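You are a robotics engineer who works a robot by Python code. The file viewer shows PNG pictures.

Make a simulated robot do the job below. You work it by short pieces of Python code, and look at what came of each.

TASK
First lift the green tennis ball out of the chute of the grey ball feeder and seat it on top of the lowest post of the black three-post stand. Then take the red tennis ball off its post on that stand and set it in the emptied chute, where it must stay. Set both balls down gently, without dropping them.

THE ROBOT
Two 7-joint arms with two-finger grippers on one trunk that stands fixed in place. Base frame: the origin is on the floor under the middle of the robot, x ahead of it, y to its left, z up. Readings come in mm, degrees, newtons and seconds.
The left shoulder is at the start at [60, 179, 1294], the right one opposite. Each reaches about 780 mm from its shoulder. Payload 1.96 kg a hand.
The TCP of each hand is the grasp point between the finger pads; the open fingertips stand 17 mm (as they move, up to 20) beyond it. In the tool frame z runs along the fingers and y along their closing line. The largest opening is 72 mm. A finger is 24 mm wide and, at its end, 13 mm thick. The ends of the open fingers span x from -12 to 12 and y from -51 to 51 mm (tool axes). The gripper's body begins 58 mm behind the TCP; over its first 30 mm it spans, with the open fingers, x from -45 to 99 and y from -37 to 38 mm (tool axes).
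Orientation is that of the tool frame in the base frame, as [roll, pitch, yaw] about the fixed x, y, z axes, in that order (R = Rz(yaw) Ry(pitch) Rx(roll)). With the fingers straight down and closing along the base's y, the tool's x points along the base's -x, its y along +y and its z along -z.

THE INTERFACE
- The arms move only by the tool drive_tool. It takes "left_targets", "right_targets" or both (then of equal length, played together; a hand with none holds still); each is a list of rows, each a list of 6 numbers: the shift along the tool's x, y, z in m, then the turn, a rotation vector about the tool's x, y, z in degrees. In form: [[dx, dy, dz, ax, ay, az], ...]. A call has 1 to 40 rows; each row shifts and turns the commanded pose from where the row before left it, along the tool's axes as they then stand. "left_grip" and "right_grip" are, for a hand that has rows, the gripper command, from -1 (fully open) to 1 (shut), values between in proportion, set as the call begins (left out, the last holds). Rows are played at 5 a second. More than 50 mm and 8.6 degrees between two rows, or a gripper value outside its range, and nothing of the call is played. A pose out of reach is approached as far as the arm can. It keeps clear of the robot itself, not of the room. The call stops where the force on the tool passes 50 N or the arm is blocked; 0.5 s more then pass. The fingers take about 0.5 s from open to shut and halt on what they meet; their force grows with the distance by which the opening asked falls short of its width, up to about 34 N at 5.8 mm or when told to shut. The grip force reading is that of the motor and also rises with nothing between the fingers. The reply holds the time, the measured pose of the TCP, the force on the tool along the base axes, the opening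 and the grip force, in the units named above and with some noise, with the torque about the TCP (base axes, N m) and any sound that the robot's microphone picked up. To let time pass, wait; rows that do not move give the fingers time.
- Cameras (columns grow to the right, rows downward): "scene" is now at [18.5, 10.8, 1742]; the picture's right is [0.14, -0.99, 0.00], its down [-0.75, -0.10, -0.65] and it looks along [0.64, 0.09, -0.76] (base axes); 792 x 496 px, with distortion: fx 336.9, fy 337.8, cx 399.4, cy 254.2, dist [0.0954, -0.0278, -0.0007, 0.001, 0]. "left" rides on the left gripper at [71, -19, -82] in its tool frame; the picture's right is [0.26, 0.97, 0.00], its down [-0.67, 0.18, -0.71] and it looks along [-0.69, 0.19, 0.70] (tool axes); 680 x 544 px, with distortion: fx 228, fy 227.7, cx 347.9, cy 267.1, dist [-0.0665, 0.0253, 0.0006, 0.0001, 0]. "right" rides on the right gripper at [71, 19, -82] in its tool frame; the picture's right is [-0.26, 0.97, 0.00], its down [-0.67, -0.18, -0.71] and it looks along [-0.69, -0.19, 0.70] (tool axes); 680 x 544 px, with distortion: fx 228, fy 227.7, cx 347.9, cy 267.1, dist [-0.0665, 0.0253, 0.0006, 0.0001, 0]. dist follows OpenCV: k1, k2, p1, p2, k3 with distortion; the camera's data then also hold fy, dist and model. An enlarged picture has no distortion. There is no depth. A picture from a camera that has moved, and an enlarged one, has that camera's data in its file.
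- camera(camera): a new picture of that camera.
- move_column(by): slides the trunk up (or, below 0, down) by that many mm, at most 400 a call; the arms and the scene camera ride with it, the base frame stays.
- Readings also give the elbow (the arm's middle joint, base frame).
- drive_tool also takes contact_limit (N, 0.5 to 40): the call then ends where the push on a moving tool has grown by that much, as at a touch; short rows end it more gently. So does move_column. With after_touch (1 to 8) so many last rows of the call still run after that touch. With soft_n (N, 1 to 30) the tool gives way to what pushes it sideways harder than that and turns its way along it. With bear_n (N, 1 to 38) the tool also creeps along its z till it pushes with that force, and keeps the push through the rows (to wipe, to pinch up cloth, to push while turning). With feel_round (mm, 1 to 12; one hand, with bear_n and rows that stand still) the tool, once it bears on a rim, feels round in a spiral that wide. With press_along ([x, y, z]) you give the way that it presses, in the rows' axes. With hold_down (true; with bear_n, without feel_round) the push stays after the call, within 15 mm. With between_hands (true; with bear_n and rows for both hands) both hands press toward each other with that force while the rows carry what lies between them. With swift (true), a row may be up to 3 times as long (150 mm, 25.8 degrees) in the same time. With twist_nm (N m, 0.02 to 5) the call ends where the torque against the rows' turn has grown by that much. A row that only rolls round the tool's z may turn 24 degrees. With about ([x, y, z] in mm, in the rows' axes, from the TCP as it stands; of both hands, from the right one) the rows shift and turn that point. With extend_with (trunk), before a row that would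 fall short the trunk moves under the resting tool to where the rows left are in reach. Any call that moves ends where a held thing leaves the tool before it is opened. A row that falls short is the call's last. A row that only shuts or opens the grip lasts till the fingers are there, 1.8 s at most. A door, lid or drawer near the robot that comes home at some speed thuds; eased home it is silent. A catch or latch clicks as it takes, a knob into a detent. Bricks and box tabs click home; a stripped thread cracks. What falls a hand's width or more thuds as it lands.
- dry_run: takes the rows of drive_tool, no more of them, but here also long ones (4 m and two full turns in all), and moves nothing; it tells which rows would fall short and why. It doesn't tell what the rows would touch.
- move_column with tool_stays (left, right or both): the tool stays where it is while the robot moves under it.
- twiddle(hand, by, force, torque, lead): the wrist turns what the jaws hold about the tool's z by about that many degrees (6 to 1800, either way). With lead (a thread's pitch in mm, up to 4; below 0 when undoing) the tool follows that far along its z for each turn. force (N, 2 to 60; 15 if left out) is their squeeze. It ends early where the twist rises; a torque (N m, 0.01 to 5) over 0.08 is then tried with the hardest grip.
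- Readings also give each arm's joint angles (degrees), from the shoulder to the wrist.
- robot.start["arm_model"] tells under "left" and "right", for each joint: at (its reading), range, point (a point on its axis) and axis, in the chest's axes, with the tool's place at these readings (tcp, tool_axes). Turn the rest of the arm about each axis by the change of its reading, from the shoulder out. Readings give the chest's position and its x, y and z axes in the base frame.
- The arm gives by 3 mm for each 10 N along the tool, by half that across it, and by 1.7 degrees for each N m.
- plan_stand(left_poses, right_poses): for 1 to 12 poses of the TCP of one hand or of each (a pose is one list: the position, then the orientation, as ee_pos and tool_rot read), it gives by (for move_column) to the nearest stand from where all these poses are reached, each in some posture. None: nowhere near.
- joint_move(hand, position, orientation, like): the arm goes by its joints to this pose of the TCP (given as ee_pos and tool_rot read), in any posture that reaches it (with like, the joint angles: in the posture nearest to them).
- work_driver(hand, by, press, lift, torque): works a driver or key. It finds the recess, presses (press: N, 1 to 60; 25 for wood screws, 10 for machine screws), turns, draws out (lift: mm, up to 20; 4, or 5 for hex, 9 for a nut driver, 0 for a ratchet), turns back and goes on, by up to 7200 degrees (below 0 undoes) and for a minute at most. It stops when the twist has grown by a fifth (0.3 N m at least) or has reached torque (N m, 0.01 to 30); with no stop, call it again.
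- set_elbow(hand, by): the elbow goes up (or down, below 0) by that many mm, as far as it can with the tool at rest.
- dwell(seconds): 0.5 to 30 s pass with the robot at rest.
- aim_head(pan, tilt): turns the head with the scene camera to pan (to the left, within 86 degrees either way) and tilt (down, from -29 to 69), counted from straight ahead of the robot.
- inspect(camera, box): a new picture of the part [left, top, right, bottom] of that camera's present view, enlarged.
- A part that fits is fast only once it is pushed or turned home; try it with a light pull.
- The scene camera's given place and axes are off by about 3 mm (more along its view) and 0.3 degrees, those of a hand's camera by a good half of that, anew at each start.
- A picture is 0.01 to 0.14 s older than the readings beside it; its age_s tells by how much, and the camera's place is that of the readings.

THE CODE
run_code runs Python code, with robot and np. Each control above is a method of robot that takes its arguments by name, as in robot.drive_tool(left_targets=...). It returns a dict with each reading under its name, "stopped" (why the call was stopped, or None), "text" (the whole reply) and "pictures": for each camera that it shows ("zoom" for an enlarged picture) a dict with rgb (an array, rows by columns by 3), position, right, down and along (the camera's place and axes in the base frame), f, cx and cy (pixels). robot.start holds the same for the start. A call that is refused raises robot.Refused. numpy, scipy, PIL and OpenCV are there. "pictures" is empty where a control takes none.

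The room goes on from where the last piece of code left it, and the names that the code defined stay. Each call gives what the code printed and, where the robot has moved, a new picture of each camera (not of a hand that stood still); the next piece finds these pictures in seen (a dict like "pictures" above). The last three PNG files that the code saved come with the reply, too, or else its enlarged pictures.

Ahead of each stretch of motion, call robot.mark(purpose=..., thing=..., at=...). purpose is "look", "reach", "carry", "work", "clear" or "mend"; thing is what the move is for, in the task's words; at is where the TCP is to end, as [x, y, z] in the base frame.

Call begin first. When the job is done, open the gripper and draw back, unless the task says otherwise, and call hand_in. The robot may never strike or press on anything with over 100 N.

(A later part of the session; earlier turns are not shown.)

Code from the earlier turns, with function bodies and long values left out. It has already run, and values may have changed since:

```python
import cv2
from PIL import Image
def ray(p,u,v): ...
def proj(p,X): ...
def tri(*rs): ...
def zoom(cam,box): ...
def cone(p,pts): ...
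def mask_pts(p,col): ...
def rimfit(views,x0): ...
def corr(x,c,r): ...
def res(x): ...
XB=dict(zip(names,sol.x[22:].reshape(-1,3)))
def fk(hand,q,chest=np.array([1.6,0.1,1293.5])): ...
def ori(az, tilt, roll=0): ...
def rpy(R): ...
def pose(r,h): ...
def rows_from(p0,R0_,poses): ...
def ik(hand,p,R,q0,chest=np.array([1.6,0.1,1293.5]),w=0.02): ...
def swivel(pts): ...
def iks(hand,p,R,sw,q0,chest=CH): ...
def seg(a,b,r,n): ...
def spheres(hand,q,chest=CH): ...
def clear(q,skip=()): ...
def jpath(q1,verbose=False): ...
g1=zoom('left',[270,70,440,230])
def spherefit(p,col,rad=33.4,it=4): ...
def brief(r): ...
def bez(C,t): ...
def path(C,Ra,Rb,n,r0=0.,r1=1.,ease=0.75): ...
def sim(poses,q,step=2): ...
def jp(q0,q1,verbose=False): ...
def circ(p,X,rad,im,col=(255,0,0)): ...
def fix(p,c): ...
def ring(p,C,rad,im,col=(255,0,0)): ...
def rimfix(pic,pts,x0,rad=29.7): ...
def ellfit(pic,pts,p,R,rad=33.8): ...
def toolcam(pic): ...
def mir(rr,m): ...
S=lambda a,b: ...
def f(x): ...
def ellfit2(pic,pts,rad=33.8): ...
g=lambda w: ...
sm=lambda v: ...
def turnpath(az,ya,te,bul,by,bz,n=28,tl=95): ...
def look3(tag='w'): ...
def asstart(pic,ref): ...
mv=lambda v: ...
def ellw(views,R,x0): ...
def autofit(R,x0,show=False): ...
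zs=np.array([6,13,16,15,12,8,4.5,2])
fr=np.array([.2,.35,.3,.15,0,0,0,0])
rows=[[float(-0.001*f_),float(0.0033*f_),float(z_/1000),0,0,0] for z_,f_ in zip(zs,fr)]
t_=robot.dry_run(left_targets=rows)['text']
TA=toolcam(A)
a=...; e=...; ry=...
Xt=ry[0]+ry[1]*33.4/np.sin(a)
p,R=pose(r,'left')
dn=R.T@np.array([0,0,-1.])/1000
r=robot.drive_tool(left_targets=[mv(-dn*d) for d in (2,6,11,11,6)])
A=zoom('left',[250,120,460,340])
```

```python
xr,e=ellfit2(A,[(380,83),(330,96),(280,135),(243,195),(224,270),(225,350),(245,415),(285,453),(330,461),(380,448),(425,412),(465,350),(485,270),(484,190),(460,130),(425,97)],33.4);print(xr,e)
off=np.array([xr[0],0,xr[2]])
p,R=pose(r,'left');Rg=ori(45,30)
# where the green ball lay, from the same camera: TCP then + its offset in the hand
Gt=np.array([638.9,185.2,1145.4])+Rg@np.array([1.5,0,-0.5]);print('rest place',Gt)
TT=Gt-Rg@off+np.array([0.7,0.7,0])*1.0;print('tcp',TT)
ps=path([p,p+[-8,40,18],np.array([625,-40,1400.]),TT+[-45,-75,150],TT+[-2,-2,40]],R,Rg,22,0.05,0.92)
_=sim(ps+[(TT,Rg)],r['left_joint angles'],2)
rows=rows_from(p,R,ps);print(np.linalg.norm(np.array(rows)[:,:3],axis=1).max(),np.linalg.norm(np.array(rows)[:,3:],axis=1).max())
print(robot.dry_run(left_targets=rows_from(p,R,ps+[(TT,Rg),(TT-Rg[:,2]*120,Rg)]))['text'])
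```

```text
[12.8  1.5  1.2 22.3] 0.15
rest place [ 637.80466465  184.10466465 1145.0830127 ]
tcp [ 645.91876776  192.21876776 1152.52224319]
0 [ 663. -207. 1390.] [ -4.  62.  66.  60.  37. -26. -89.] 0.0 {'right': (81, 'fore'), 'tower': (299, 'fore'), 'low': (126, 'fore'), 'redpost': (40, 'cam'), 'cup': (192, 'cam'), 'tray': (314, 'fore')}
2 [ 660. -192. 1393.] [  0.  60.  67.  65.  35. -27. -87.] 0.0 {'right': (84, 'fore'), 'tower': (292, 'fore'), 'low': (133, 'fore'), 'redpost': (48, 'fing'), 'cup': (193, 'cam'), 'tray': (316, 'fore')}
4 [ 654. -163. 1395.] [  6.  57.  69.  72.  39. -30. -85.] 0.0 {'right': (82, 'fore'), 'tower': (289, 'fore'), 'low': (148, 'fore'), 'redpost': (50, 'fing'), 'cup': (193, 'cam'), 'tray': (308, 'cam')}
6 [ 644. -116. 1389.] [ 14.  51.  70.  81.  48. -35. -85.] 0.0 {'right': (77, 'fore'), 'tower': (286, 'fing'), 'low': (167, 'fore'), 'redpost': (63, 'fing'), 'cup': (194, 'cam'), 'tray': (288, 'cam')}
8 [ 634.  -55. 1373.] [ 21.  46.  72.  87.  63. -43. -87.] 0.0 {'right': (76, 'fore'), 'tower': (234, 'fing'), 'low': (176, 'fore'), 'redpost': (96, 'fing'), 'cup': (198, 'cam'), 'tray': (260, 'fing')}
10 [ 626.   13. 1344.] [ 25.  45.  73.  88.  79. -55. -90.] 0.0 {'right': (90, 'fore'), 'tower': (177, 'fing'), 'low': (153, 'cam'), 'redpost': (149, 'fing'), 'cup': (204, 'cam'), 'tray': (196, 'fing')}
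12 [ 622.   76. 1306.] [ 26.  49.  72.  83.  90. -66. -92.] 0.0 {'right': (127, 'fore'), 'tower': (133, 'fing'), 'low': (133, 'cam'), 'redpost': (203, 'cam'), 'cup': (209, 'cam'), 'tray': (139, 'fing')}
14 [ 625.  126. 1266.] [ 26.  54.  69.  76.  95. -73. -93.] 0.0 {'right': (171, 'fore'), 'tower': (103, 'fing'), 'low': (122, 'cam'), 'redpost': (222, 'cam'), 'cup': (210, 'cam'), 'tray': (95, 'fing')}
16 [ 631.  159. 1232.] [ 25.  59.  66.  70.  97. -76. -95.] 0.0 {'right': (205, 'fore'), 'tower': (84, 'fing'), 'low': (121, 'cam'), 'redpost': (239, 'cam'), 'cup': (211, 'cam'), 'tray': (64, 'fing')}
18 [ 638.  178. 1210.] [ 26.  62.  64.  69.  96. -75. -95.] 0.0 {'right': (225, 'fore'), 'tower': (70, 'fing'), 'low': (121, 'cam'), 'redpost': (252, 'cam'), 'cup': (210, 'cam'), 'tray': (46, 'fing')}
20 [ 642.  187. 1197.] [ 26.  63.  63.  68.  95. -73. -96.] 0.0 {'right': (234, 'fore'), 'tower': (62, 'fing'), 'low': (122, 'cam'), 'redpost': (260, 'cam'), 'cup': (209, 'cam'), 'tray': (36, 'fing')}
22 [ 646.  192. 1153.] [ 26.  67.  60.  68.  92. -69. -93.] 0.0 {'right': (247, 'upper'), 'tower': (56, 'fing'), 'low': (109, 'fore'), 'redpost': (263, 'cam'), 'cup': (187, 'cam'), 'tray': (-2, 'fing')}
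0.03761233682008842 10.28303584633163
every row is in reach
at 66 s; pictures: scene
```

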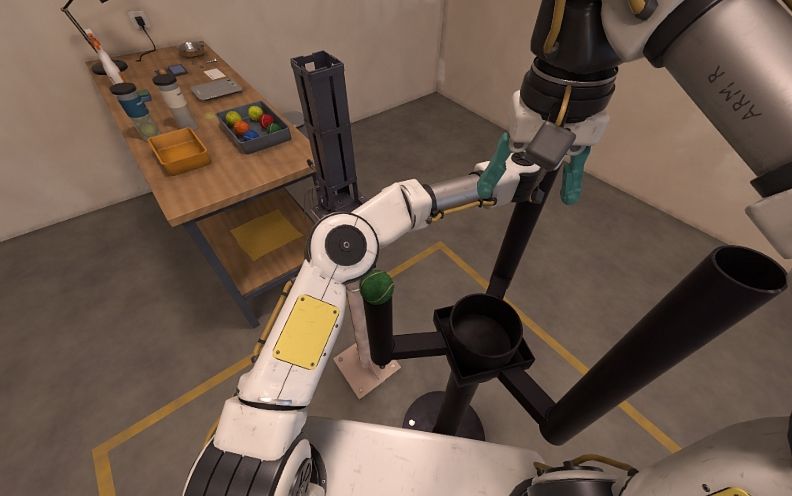

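```python
Rg=ori(45,45)
TT=Gt-Rg@off+np.array([0.7,0.7,0]);print('tcp',TT)
ps=path([p,p+[-8,40,18],np.array([625,-40,1400.]),TT+[-35,-65,150],TT+[-1,-1,38]],R,Rg,28,0.05,0.92)
_=sim(ps+[(TT-[0,0,12],Rg),(TT+[-35,-35,100],Rg)],r['left_joint angles'],4)
rows=rows_from(p,R,ps);ra=np.linalg.norm(np.array(rows)[:,3:],axis=1).max();print(ra)
t_=robot.dry_run(left_targets=rows_from(p,R,ps+[(TT-[0,0,12],Rg),(TT+[-35,-35,100],Rg)]))['text'];print(t_)
q=np.array(r['left_joint angles']);cm={}
for a,b in ps:
    q,e=ik('left',a,b,q)
    for k,v in clear(q).items():cm[k]=min(cm.get(k,(999,'')),v)
print(cm)
assert t_.startswith('every') and ra<8.5 and cm['low'][0]>60 and cm['right'][0]>50 and cm['redpost'][0]>30
robot.mark(purpose='carry',thing='red tennis ball',at=[float(x) for x in (TT-[0,0,11]).round(1)])
r=robot.drive_tool(left_targets=rows);brief(r);pc,Rc=ps[-1];print(pc)
A=zoom('left',[230,90,500,340])
im=(255*(A['rgb']/255.)**0.55).astype(np.uint8).copy()
for k in ('FRtop','FLtop','FLbot'):
    cv2.circle(im,tuple(int(round(t)) for t in proj(A,XB[k])),2,(255,255,0),-1)
Image.fromarray(im).save('y0.png')
```

```text
tcp [ 644.30466465  190.60466465 1154.98250764]
0 [ 663. -209. 1389.] [ -4.  62.  66.  60.  37. -26. -89.] 0.0 {'right': (81, 'fore'), 'tower': (300, 'fore'), 'low': (125, 'fore'), 'redpost': (40, 'cam'), 'cup': (192, 'cam'), 'tray': (313, 'fore')}
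4 [ 657. -180. 1394.] [  3.  59.  68.  68.  36. -28. -86.] 0.0 {'right': (84, 'fore'), 'tower': (290, 'fore'), 'low': (139, 'fore'), 'redpost': (49, 'fing'), 'cup': (193, 'cam'), 'tray': (317, 'cam')}
8 [ 645. -114. 1389.] [ 14.  52.  70.  82.  44. -37. -83.] 0.0 {'right': (79, 'fore'), 'tower': (284, 'fing'), 'low': (163, 'fore'), 'redpost': (64, 'fing'), 'cup': (192, 'cam'), 'tray': (284, 'cam')}
12 [ 631.  -13. 1358.] [ 23.  45.  72.  91.  63. -52. -82.] 0.0 {'right': (81, 'fore'), 'tower': (196, 'fing'), 'low': (160, 'cam'), 'redpost': (127, 'fing'), 'cup': (192, 'cam'), 'tray': (224, 'fing')}
16 [ 626.   87. 1301.] [ 25.  48.  68.  88.  78. -68. -82.] 0.0 {'right': (124, 'fore'), 'tower': (123, 'fing'), 'low': (122, 'cam'), 'redpost': (204, 'cam'), 'cup': (191, 'cam'), 'tray': (134, 'fing')}
20 [ 632.  154. 1242.] [ 25.  55.  63.  81.  82. -74. -82.] 0.0 {'right': (182, 'fore'), 'tower': (84, 'fing'), 'low': (111, 'cam'), 'redpost': (231, 'cam'), 'cup': (188, 'cam'), 'tray': (74, 'fing')}
24 [ 640.  182. 1206.] [ 25.  59.  60.  79.  81. -72. -81.] 0.0 {'right': (214, 'fore'), 'tower': (65, 'fing'), 'low': (109, 'fore'), 'redpost': (243, 'wrist'), 'cup': (186, 'cam'), 'tray': (45, 'fing')}
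28 [ 644.  191. 1143.] [ 24.  65.  56.  78.  75. -68. -76.] 0.0 {'right': (239, 'fore'), 'tower': (56, 'fing'), 'low': (72, 'fore'), 'redpost': (248, 'wrist'), 'cup': (160, 'cam'), 'tray': (-7, 'fing')}
29 [ 609.  156. 1255.] [ 27.  52.  66.  84.  85. -78. -81.] 0.0 {'right': (168, 'fore'), 'tower': (103, 'fing'), 'low': (100, 'cam'), 'redpost': (237, 'cam'), 'cup': (193, 'cam'), 'tray': (92, 'fing')}
7.480821549136992
every row is in reach
{'right': (78, 'fore'), 'tower': (58, 'fing'), 'low': (102, 'fore'), 'redpost': (40, 'cam'), 'cup': (185, 'cam'), 'tray': (33, 'fing')}
t 72.7 stop None p [645.0, 188.1, 1191.1] rot [-179.5, 45.1, -134.9] F [-0.1, 0.0, -0.3] open 40.6 ff 27.5 q [25.3, 59.3, 57.8, 78.8, 80.8, -69.8, -80.2] elb [292.8, 254.4, 1413.8] chest [3.1, -0.3, 1293.2]
    left joints allow a turn about the tool's z of : [90.0, -290.0]
[ 643.30466465  189.60466465 1192.98250764]
at 73 s; pictures: scene, left, y0.png
```

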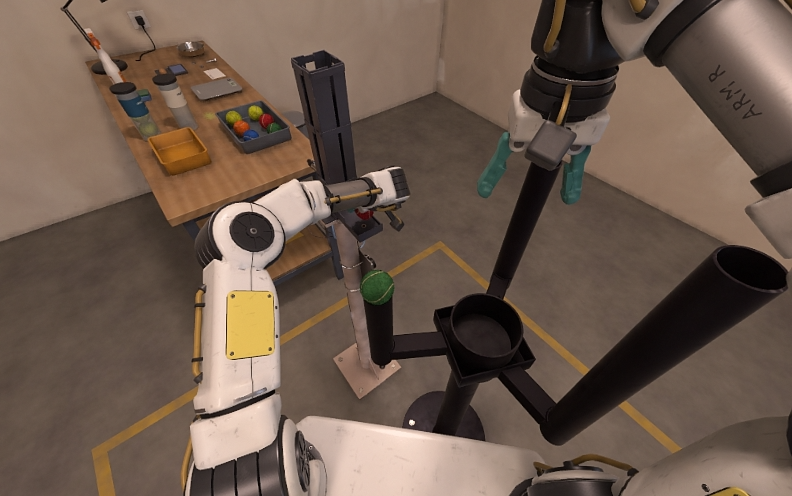

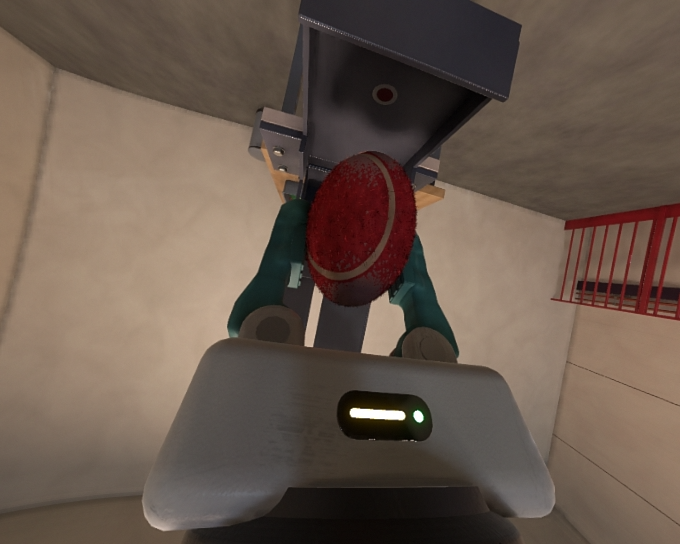

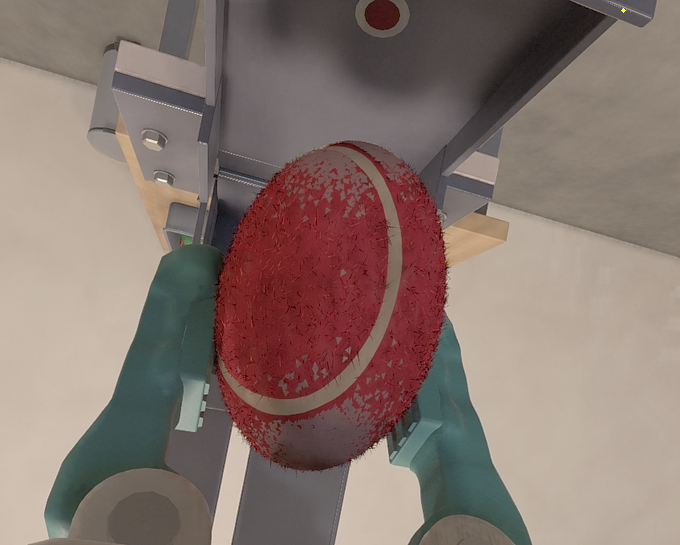

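```python
A=zoom('left',[280,0,540,190])
Image.fromarray((255*(A['rgb']/255.)**0.55).astype(np.uint8)).save('y0.png')
```

```text
at 73 s; pictures: y0.png
```

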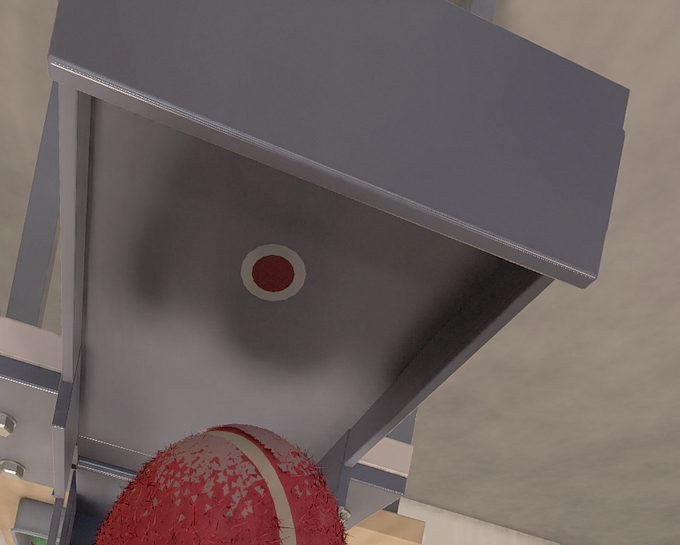

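```python
def wall(pic,Rw,c1_,c2_,wd=75.0):
    T=toolcam(pic);o,d1_=ray(T,*c1_);_,d2_=ray(T,*c2_);o,d1_,d2_=Rw@o,Rw@d1_,Rw@d2_
    ex=np.array([-0.707,0.707,0])*wd
    t=np.linalg.lstsq(np.c_[-d1_,d2_],ex,rcond=None)[0]
    P1,P2=o+d1_*t[0],o+d2_*t[1];return (P1+P2)/2,(P2-P1).round(1)
p,R=pose(r,'left')
w0,e0=wall(g1,ori(45,30),(185,126),(538,236))
ry,a,X0_,e,n=spherefit(toolcam(g1),'g',34.0);b0=ori(45,30)@X0_
w1_,e1=wall(A,R,(49,59),(598,275))
ball=R@xr[:3]
sh=w1_+(b0-w0)-ball
u_=np.array([.707,.707,0]);v_=np.array([-.707,.707,0])
print(e0,e1,'green rel wall',[(b0-w0)@k for k in(u_,v_,[0,0,1])],'shift',sh.round(1),[round(float(sh@k),1) for k in(u_,v_)])
o,d=ray(toolcam(A),273,272);o,d=R@o,R@d;zf=(ball+sh)[2]-33.3;D=o+d*(zf-o[2])/d[2]-ball;print('sensor',[round(float(D@k),1) for k in(u_,v_)])
```

```text
[-53.3  52.7  -0.4] [-53.2  52.9  -0.2] green rel wall [np.float64(30.28569180603687), np.float64(-0.7529399646116884), np.float64(18.641599123353473)] shift [ -1.2  -0.5 -35.8] [-1.2, 0.5]
sensor [3.9, 1.1]
at 73 s; pictures: none, as the robot has not moved
```

```python
dz=np.cumsum([5]*8+[3,2,1.2,1,1,1,.8])
ps=[(p+(u_*0.5+v_*1.0)*min(1,z/25)-[0,0,z],R) for z in dz]
r=robot.drive_tool(left_targets=rows_from(p,R,ps),contact_limit=2.5);brief(r);print('sank',p[2]-r['left_ee_pos'][2])
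A=zoom('left',[230,120,500,340]);b=zoom('right',[462,185,532,260]);c=zoom('scene',[335,190,395,245])
for i,p_ in enumerate((A,b,c)):Image.fromarray((255*(p_['rgb']/255.)**0.6).astype(np.uint8)).save(f'y{i}.png')
```

```text
t 76.3 stop stopped in row 15 (left hand): the force on the tool changed by as much as was asked; the commanded pose now lies on the row's line, as far along as the tool got p [645.0, 190.1, 1145.3] rot [-179.5, 45.1, -134.9] F [-0.6, 0.2, 1.0] open 40.6 ff 28.3 q [23.9, 63.4, 54.1, 79.2, 77.0, -67.2, -75.5] elb [298.0, 254.6, 1396.6] chest [2.9, -0.2, 1293.1]
    left joints allow a turn about the tool's z of : [90.0, -280.0]
    stopped in row 15 (left hand) : the force on the tool changed by as much as was asked; the commanded pose now lies on the row's line, as far along as the tool got
sank 45.799999999999955
at 76 s; pictures: scene, left, y0.png, y1.png, y2.png
```

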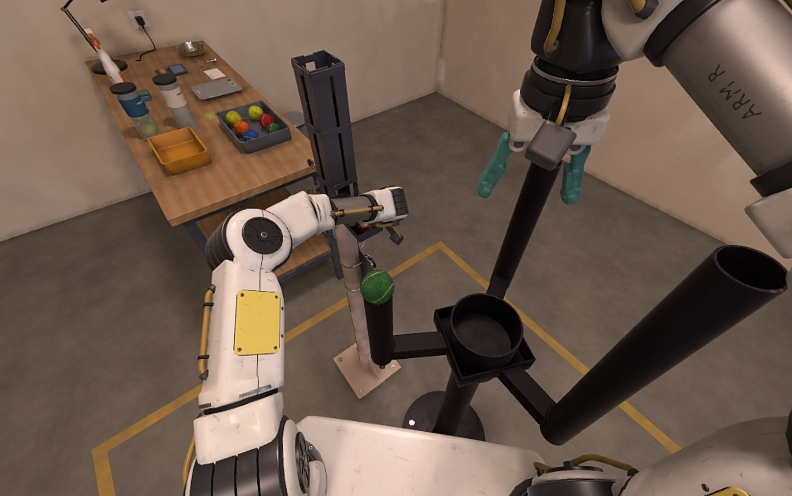

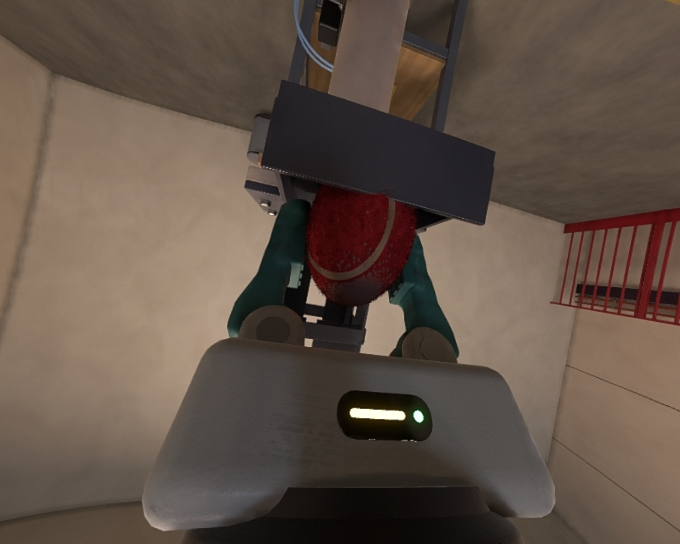

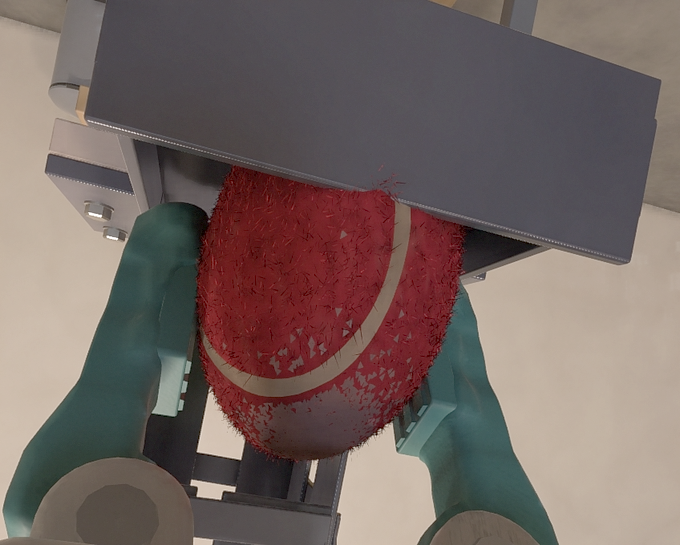

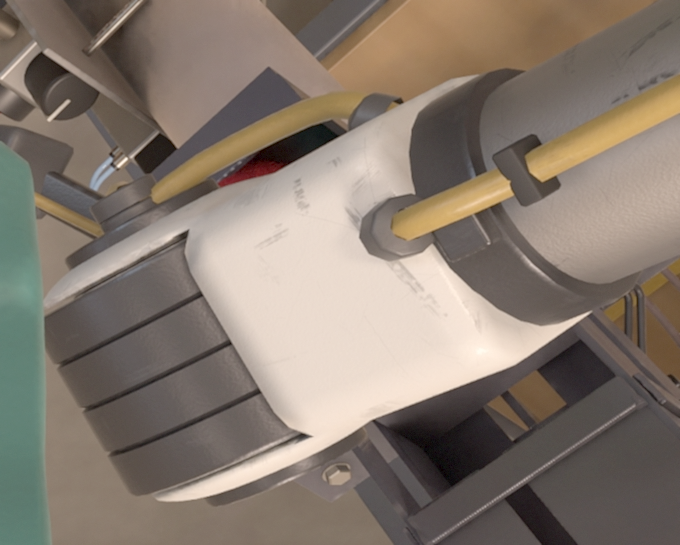

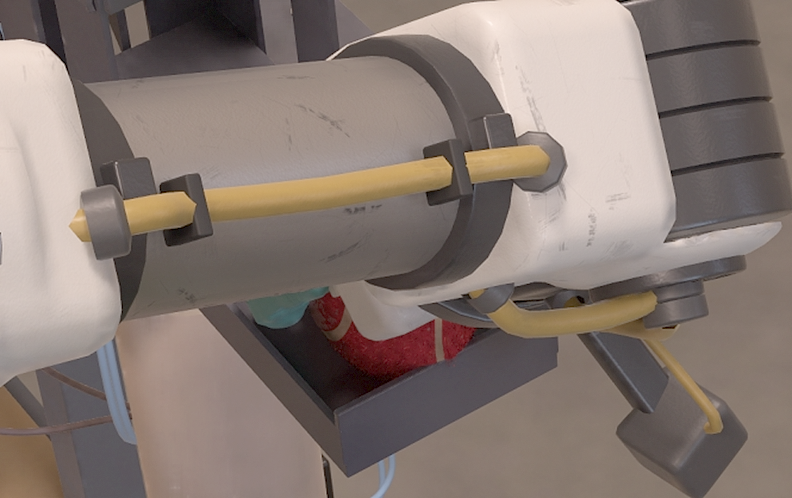

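```python
p,R=pose(r,'left')
out=p+np.array([-62,-45,135.])
robot.mark(purpose='clear',thing='red tennis ball',at=[float(x) for x in out.round(1)])
r=robot.drive_tool(left_targets=[[0]*6],left_grip=-1);brief(r)
A=zoom('left',[230,120,500,340])
Image.fromarray((255*(A['rgb']/255.)**0.6).astype(np.uint8)).save('y0.png')
ps=path([p,p+[-12,-12,45],out],R,R,9)
_=sim(ps,r['left_joint angles'],4);print(robot.dry_run(left_targets=rows_from(p,R,ps))['text'])
```

```text
t 77.0 stop None p [645.5, 189.9, 1145.2] rot [-179.6, 44.9, -134.9] F [-0.2, -0.8, 0.6] open 71.6 ff 0.0 q [23.9, 63.5, 54.2, 79.1, 77.0, -67.2, -75.6] elb [298.0, 254.6, 1396.6] chest [3.2, -0.3, 1293.2]
    left_mean force : [0.11, -0.13, 0.59]
    right_mean force : [-0.23, -0.3, 0.12]
    left joints allow a turn about the tool's z of : [90.0, -280.0]
0 [ 644.  189. 1150.] [ 24.  63.  54.  79.  77. -67. -76.] 0.0 {'right': (231, 'fore'), 'tower': (58, 'fing'), 'low': (76, 'fore'), 'redpost': (247, 'wrist'), 'cup': (162, 'cam'), 'tray': (-2, 'fing')}
4 [ 611.  164. 1227.] [ 27.  53.  61.  87.  85. -73. -78.] 0.0 {'right': (183, 'fore'), 'tower': (96, 'fing'), 'low': (91, 'cam'), 'redpost': (243, 'wrist'), 'cup': (179, 'cam'), 'tray': (64, 'fing')}
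8 [ 583.  145. 1280.] [ 30.  45.  67.  90.  91. -78. -79.] 0.0 {'right': (138, 'fore'), 'tower': (126, 'fing'), 'low': (91, 'cam'), 'redpost': (241, 'cam'), 'cup': (200, 'cam'), 'tray': (120, 'fing')}
every row is in reach
at 77 s; pictures: scene, left, y0.png
```

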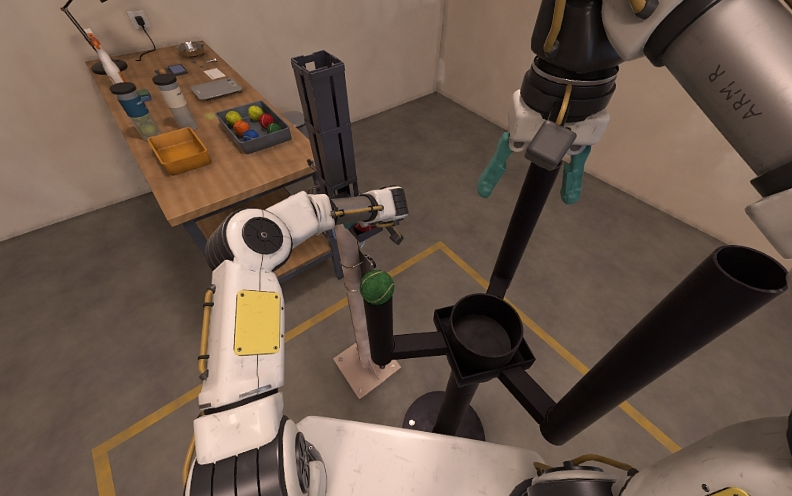

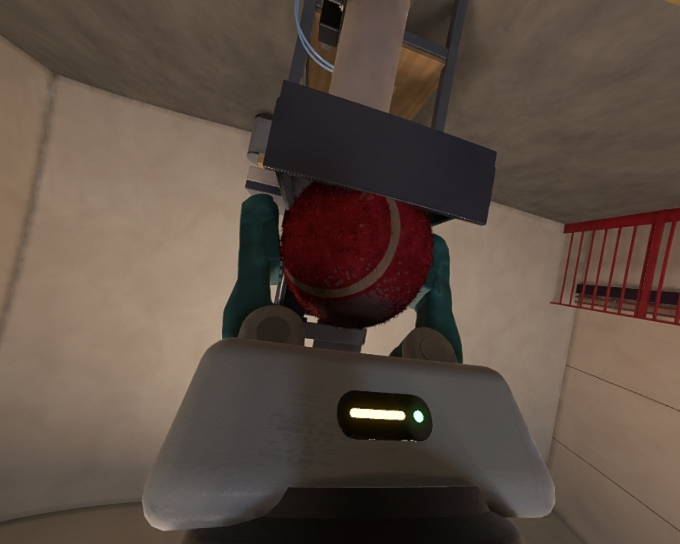

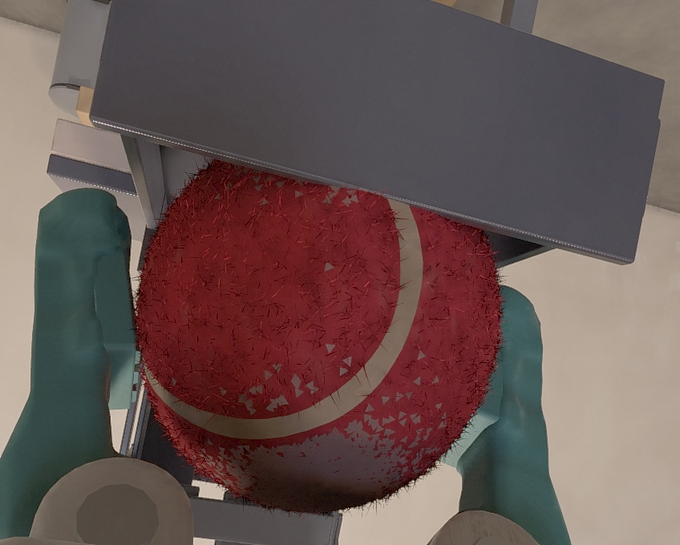

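```python
ps=path([p,p+[-18,-18,42],out],R,R,11,ease=0.92)
r=robot.drive_tool(left_targets=rows_from(p,R,ps));brief(r)
r=robot.dwell(seconds=1.5);brief(r)
u=proj(robot.camera(camera='left')['pictures']['left'],Gt);print(u)
A=zoom('left',[int(u[0]-80),max(0,int(u[1]-70)),int(u[0]+80),max(0,int(u[1]-70))+150]);b=zoom('right',[440,75,540,165]);c=zoom('scene',[310,180,440,320])
for i,p_ in enumerate((A,b,c)):Image.fromarray((255*(p_['rgb']/255.)**0.7).astype(np.uint8)).save(f'y{i}.png')
```

```text
t 79.8 stop None p [582.3, 146.0, 1280.0] rot [-179.6, 45.0, -134.8] F [0.0, 0.5, -0.4] open 72.4 ff 0.7 q [29.4, 44.0, 66.7, 90.5, 91.8, -77.3, -79.0] elb [247.4, 245.3, 1477.1] chest [2.9, -0.4, 1293.2]
    left joints allow a turn about the tool's z of : [90.0, -250.0]
t 81.3 stop None p [582.3, 146.0, 1279.8] rot [-179.6, 45.0, -134.8] F [0.5, 0.6, -0.7] open 72.4 ff 0.8 q [29.4, 44.0, 66.7, 90.5, 91.8, -77.3, -79.0] elb [247.4, 245.3, 1477.1] chest [2.9, -0.4, 1293.2]
    left_mean force : [0.06, 0.19, -0.92]
    right_mean force : [-0.1, -0.04, -0.18]
[348.69250312  87.27412545]
at 81 s; pictures: scene, left, y0.png, y1.png, y2.png
```

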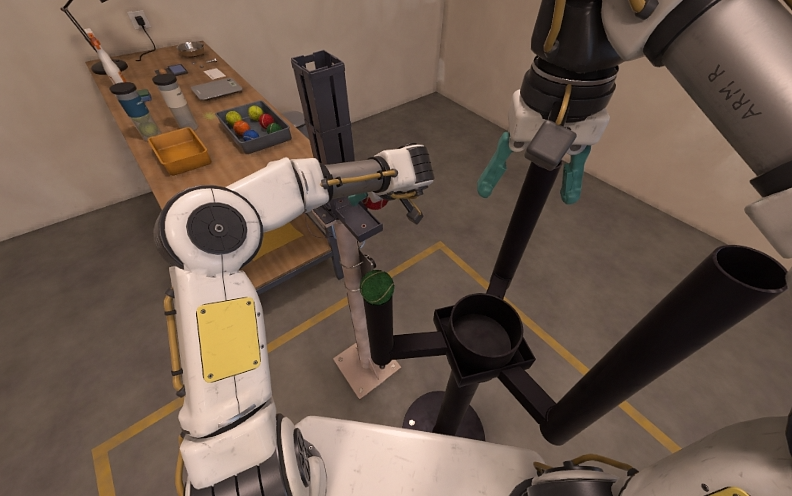

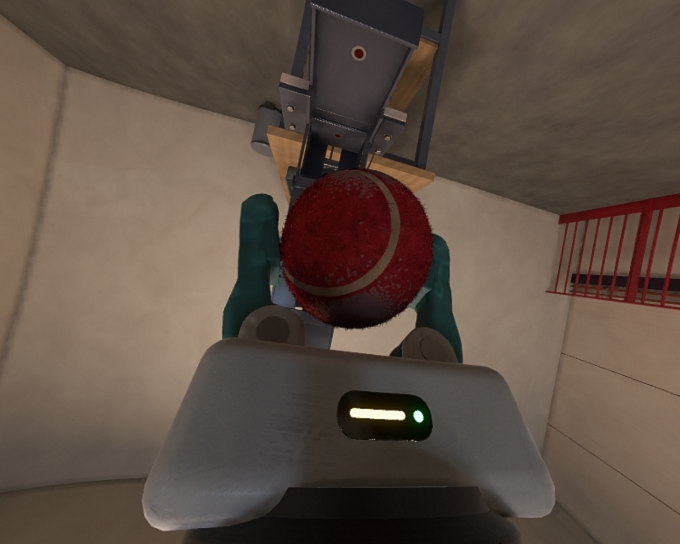

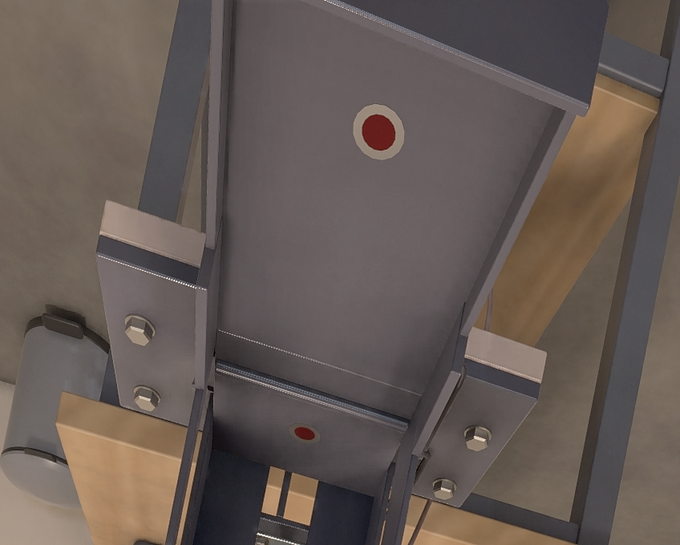

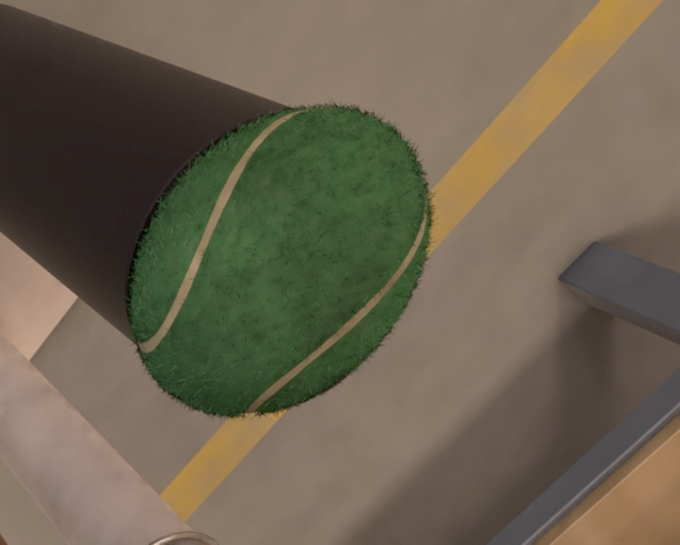

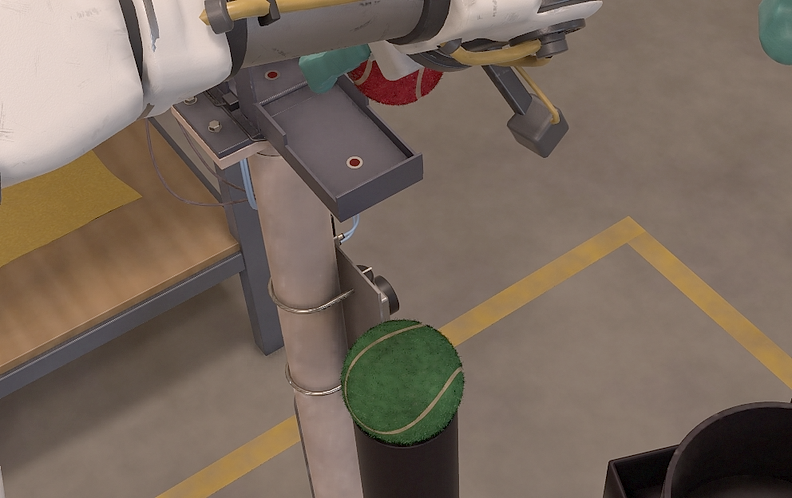

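```python
A=zoom('left',[250,130,470,340]);TA=toolcam(A)
pRel=np.array([645.3,190.0,1145.2]);pN,RN=pose(r,'left')
end=pN+(p-out)+[0,0,0.6]+u_*0.3;print(end)
robot.mark(purpose='mend',thing='red tennis ball',at=[float(x) for x in (end-u_*14).round(1)])
ps=path([pN,pN+[35,25,-35],end+[0,0,70],end],R,R,20,ease=0.96)
r=robot.drive_tool(left_targets=rows_from(pN,R,ps));brief(r)
A2=zoom('left',[230,120,500,340])
```

```text
[ 644.5121  191.2121 1145.4   ]
t 85.8 stop None p [643.4, 189.4, 1143.7] rot [-179.7, 44.8, -134.9] F [-0.2, 0.3, 0.1] open 72.4 ff 1.1 q [23.9, 63.4, 54.2, 79.3, 77.0, -67.2, -75.5] elb [298.8, 256.3, 1395.7] chest [3.2, -0.0, 1293.6]
    left joints allow a turn about the tool's z of : [90.0, -280.0]
at 86 s; pictures: scene, left, 245_zoom.png, 247_zoom.png
```

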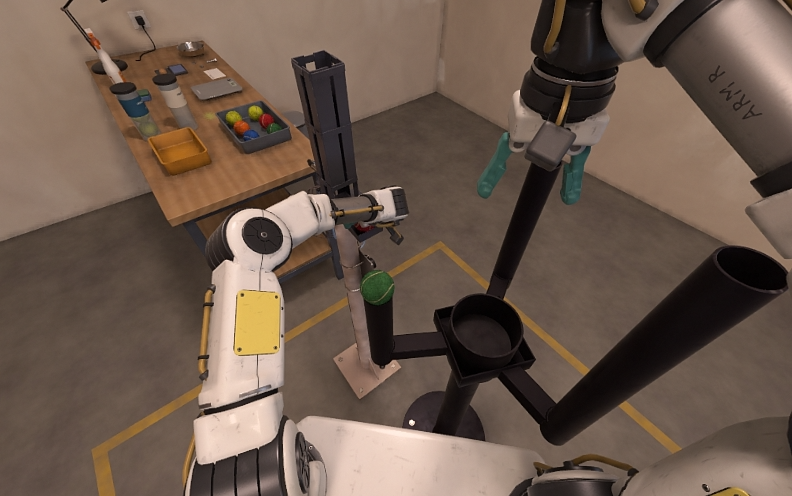

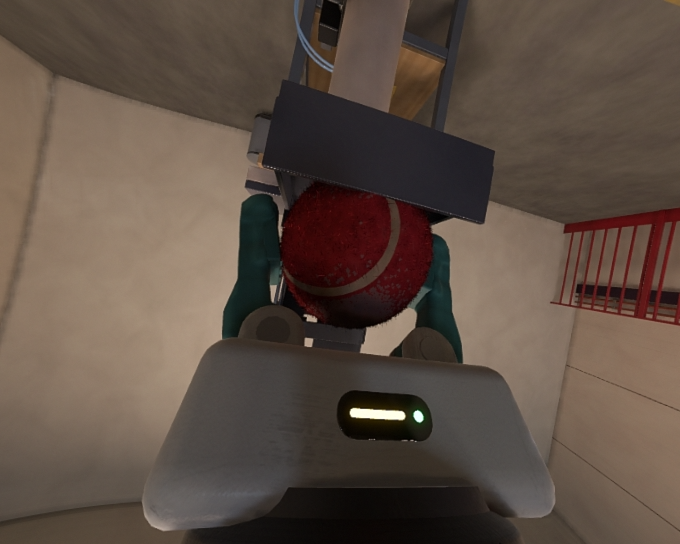

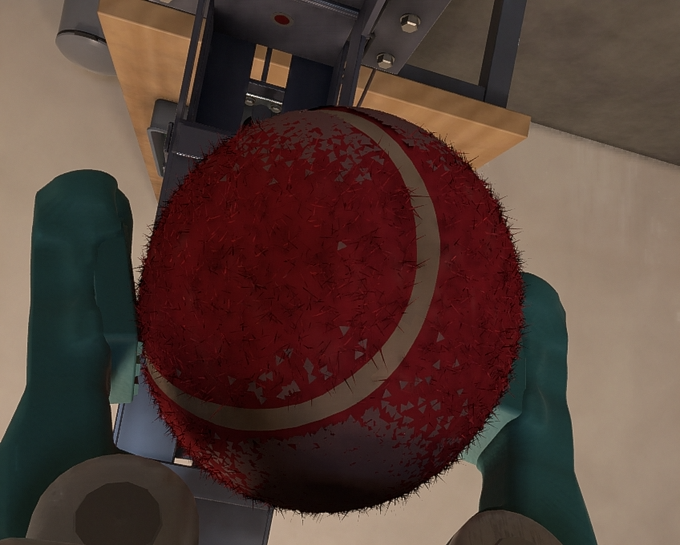

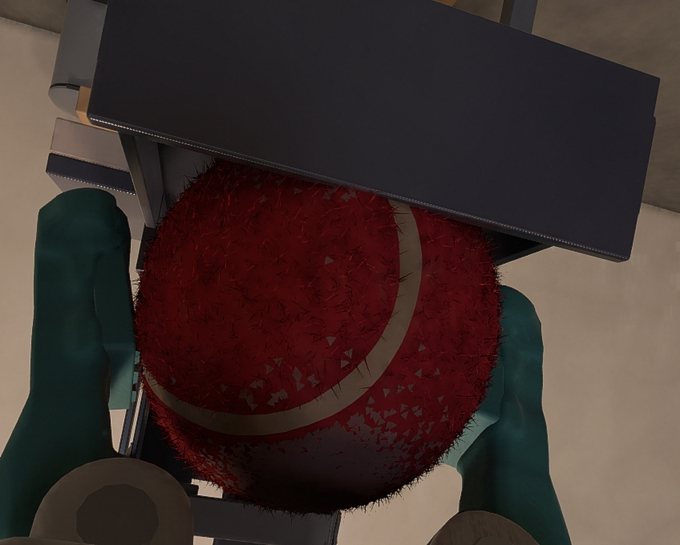

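```python
bk=R.T@(-u_)/1000
r=robot.drive_tool(left_targets=[mv(bk*d) for d in (1,1.5,1.5,1.5,1.5,2,2,2,1.5)],contact_limit=8);brief(r)
A2=zoom('left',[230,120,500,340])
Image.fromarray((255*(A2['rgb']/255.)**0.6).astype(np.uint8)).save('y0.png')
```

```text
t 88.1 stop None p [634.4, 178.9, 1144.2] rot [-179.5, 45.0, -134.8] F [0.9, 0.2, -0.2] open 71.8 ff 0.1 q [24.0, 62.1, 54.4, 82.5, 77.1, -68.1, -73.1] elb [297.5, 256.3, 1401.8] chest [3.1, -0.3, 1293.6]
    left joints allow a turn about the tool's z of : [100.0, -280.0]
at 88 s; pictures: scene, left, y0.png
```

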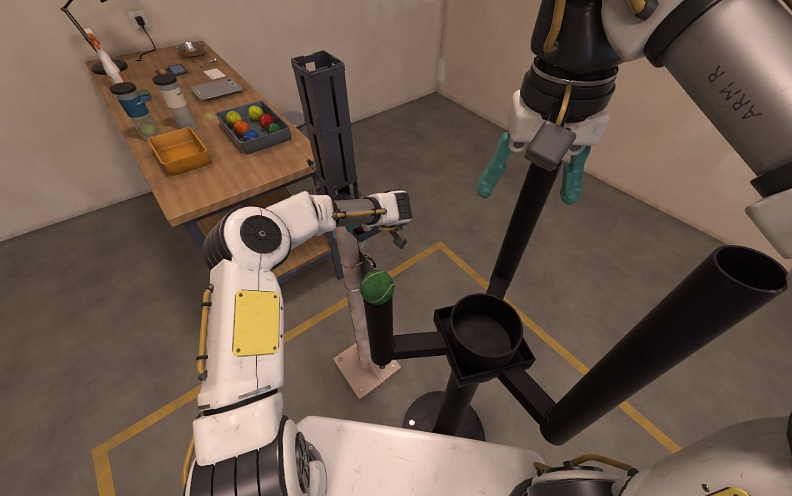

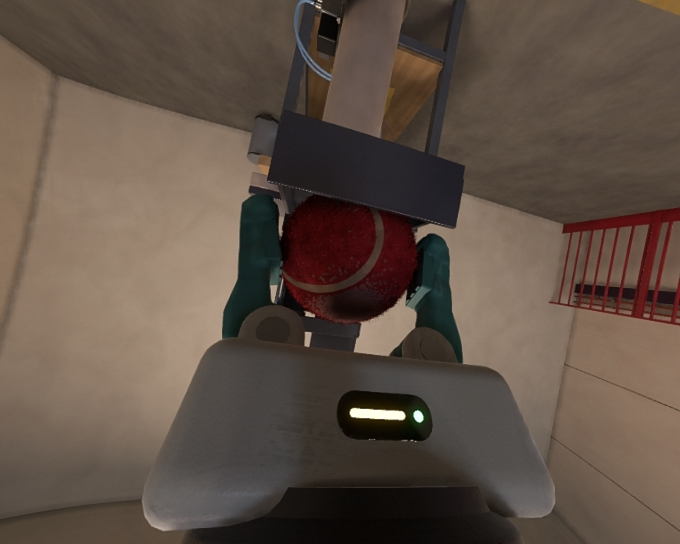

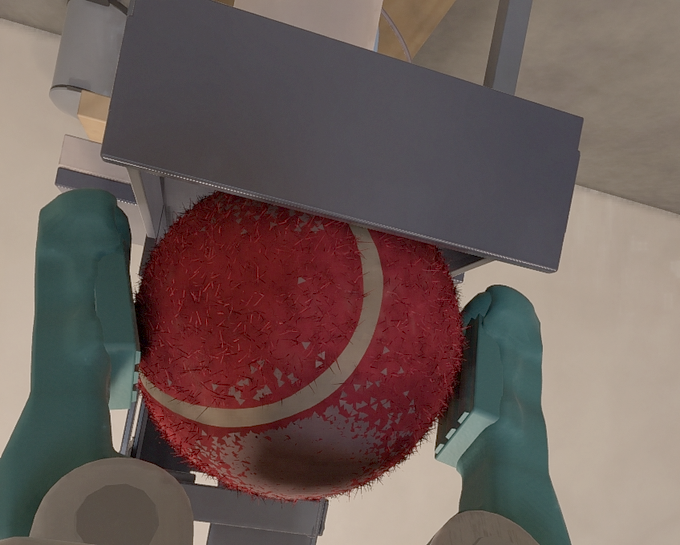

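```python
ry,a,e=cone(toolcam(A2),[(208,196),(165,235),(142,290),(141,385),(165,435),(210,476),(265,496),(320,497),(375,477),(425,436),(453,385),(461,320),(448,260)])
Xt=ry[0]+ry[1]*33.4/np.sin(a);p,R=pose(r,'left')
w2_,e2=wall(A2,R,(102,156),(558,266));d=R@Xt-w2_
print(Xt,e,'rel wall',[round(float(d@k),1) for k in(u_,v_,[0,0,1])])
assert Xt[2]>0.5
ps=path([p,p-R[:,2]*55,p+[-52,-40,125]],R,R,12,ease=0.92)
t_=robot.dry_run(left_targets=rows_from(p,R,ps))['text'];assert t_.startswith('every')
robot.mark(purpose='clear',thing='red tennis ball',at=[float(x) for x in ps[-1][0].round(1)])
rows=rows_from(p,R,ps)
r=robot.drive_tool(left_targets=rows[:3]);brief(r)
A3=zoom('left',[230,120,500,340])
```

```text
[-3.94601217  1.71088294  3.52555466] [-0.04  0.05 -0.3  -0.01  0.18  0.2   0.05 -0.02 -0.19 -0.12 -0.07 -0.03
  0.3 ] rel wall [30.3, 1.1, 18.4]
t 89.2 stop None p [624.8, 172.6, 1156.3] rot [-179.6, 44.9, -134.9] F [-0.6, -0.7, 1.0] open 71.8 ff 0.0 q [24.1, 60.3, 55.5, 84.3, 78.2, -69.3, -72.7] elb [297.1, 252.6, 1410.0] chest [2.8, -0.3, 1293.6]
    left joints allow a turn about the tool's z of : [100.0, -280.0]
at 89 s; pictures: scene, left, 254_zoom.png
```

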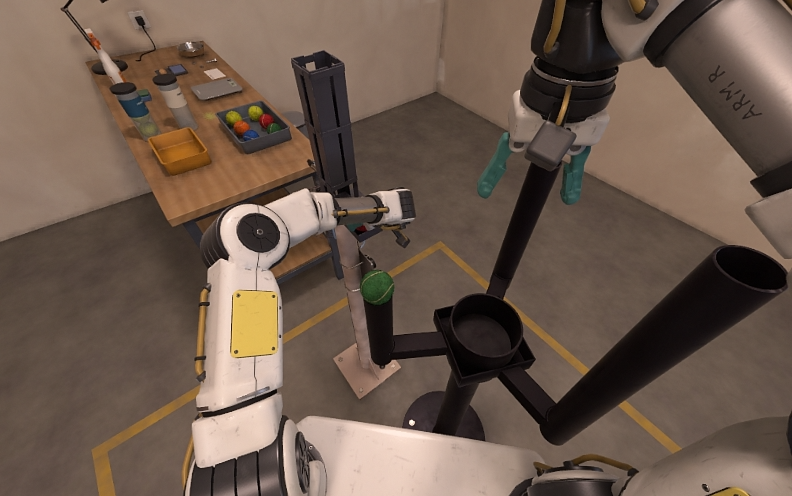

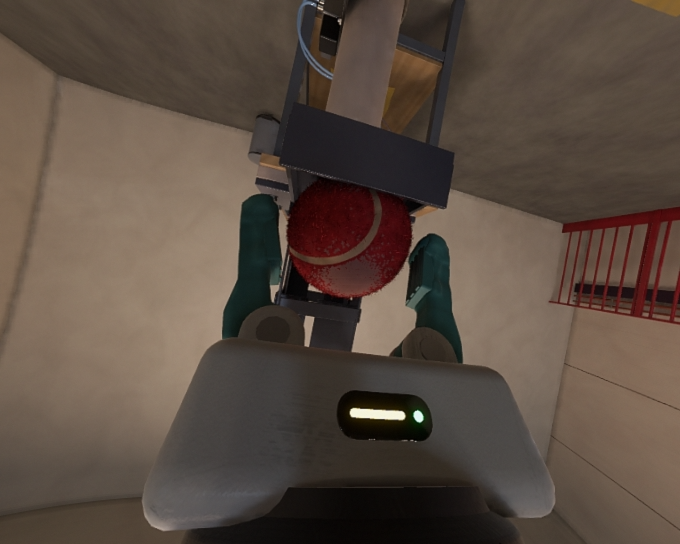

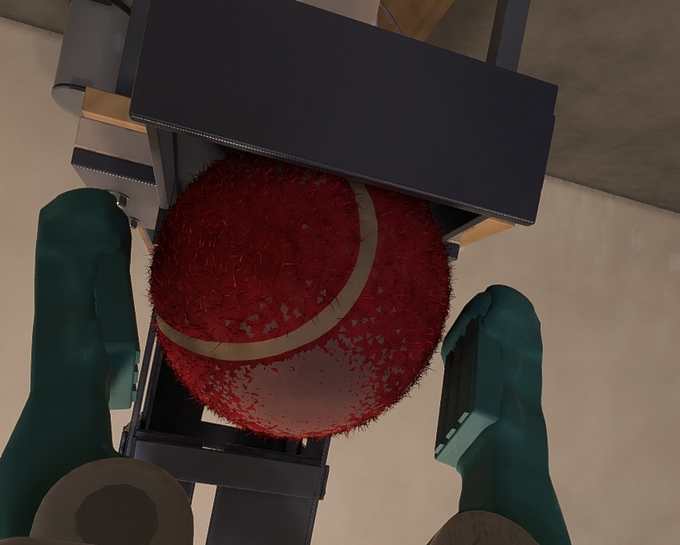

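```python
r=robot.drive_tool(left_targets=rows[3:]);brief(r)
def lookred():
    u=proj(robot.camera(camera='left')['pictures']['left'],Gt)
    return zoom('left',[270,20,430,170])
A0=lookred();c0=zoom('scene',[310,180,440,320])
r=robot.dwell(seconds=2);brief(r)
A=lookred();b=zoom('right',[440,75,540,165]);c=zoom('scene',[310,180,440,320])
print('red',mask_pts(A0,'r').min(0),mask_pts(A,'r').min(0),'green',mask_pts(c0,'g').min(0),mask_pts(c,'g').min(0))
xb=autofit(R,np.array([389.6,103.4,1205,33.5]))
for i,p_ in enumerate((A,b,c)):Image.fromarray((255*(p_['rgb']/255.)**0.7).astype(np.uint8)).save(f'y{i}.png')
```

```text
t 91.2 stop None p [581.8, 139.8, 1270.1] rot [-179.7, 44.9, -134.9] F [0.3, 0.1, -0.4] open 71.8 ff 0.0 q [28.3, 45.0, 66.0, 91.0, 90.9, -77.3, -77.4] elb [254.1, 247.8, 1476.4] chest [2.8, -0.4, 1293.6]
    left joints allow a turn about the tool's z of : [90.0, -250.0]
t 93.2 stop None p [581.8, 139.8, 1270.0] rot [-179.7, 44.9, -134.9] F [-0.2, 0.8, -0.1] open 71.8 ff 0.1 q [28.3, 45.0, 66.0, 91.0, 90.9, -77.3, -77.3] elb [254.1, 247.8, 1476.4] chest [2.8, -0.4, 1293.6]
    left_mean force : [-0.1, 0.06, -0.03]
    right_mean force : [0.0, -0.03, -0.1]
red [208. 111.] [208. 109.] green [341. 321.] [341. 321.]
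ball fw -0.5 lat -1.2 up 18.7 r 32.9
at 93 s; pictures: scene, left, y0.png, y1.png, y2.png
```

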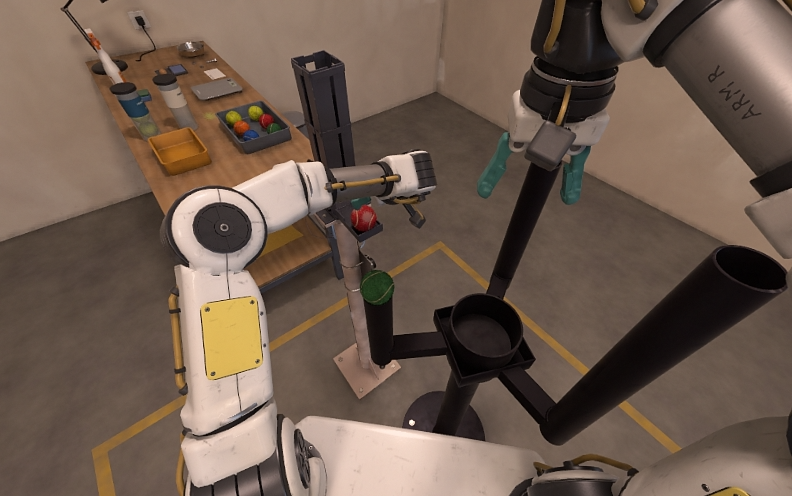

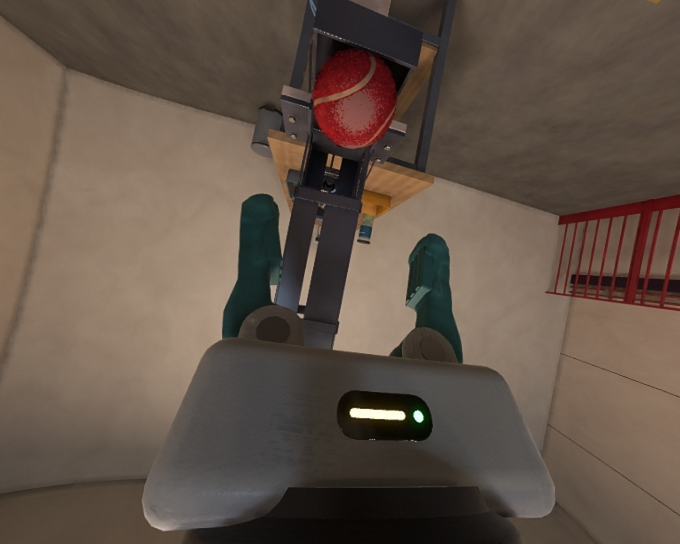

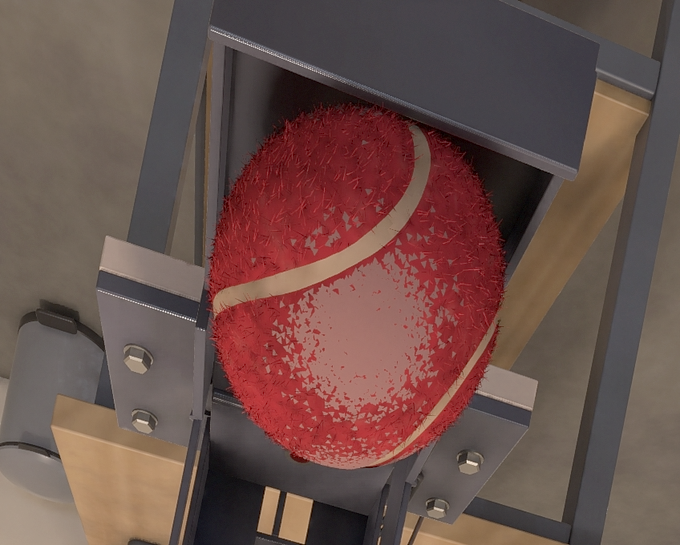

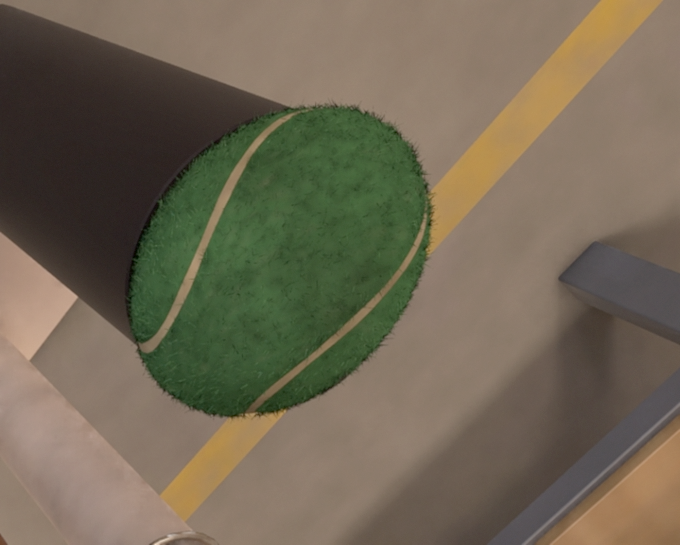

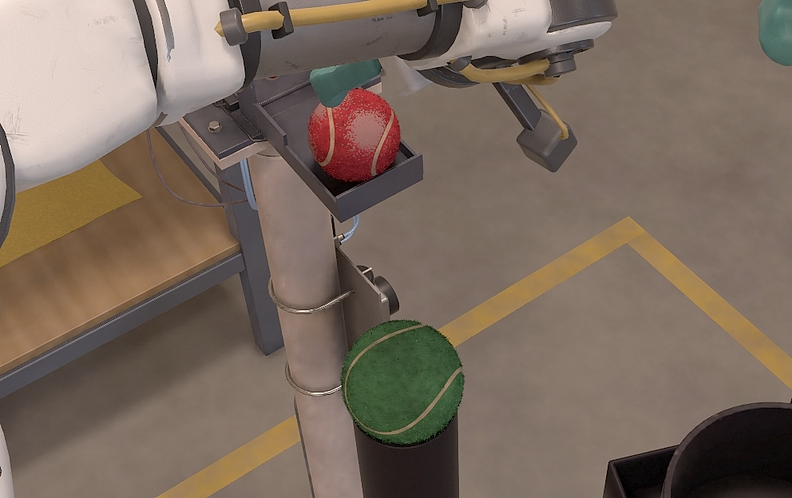

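Request:
hand_in()

```text
Handed in.
```

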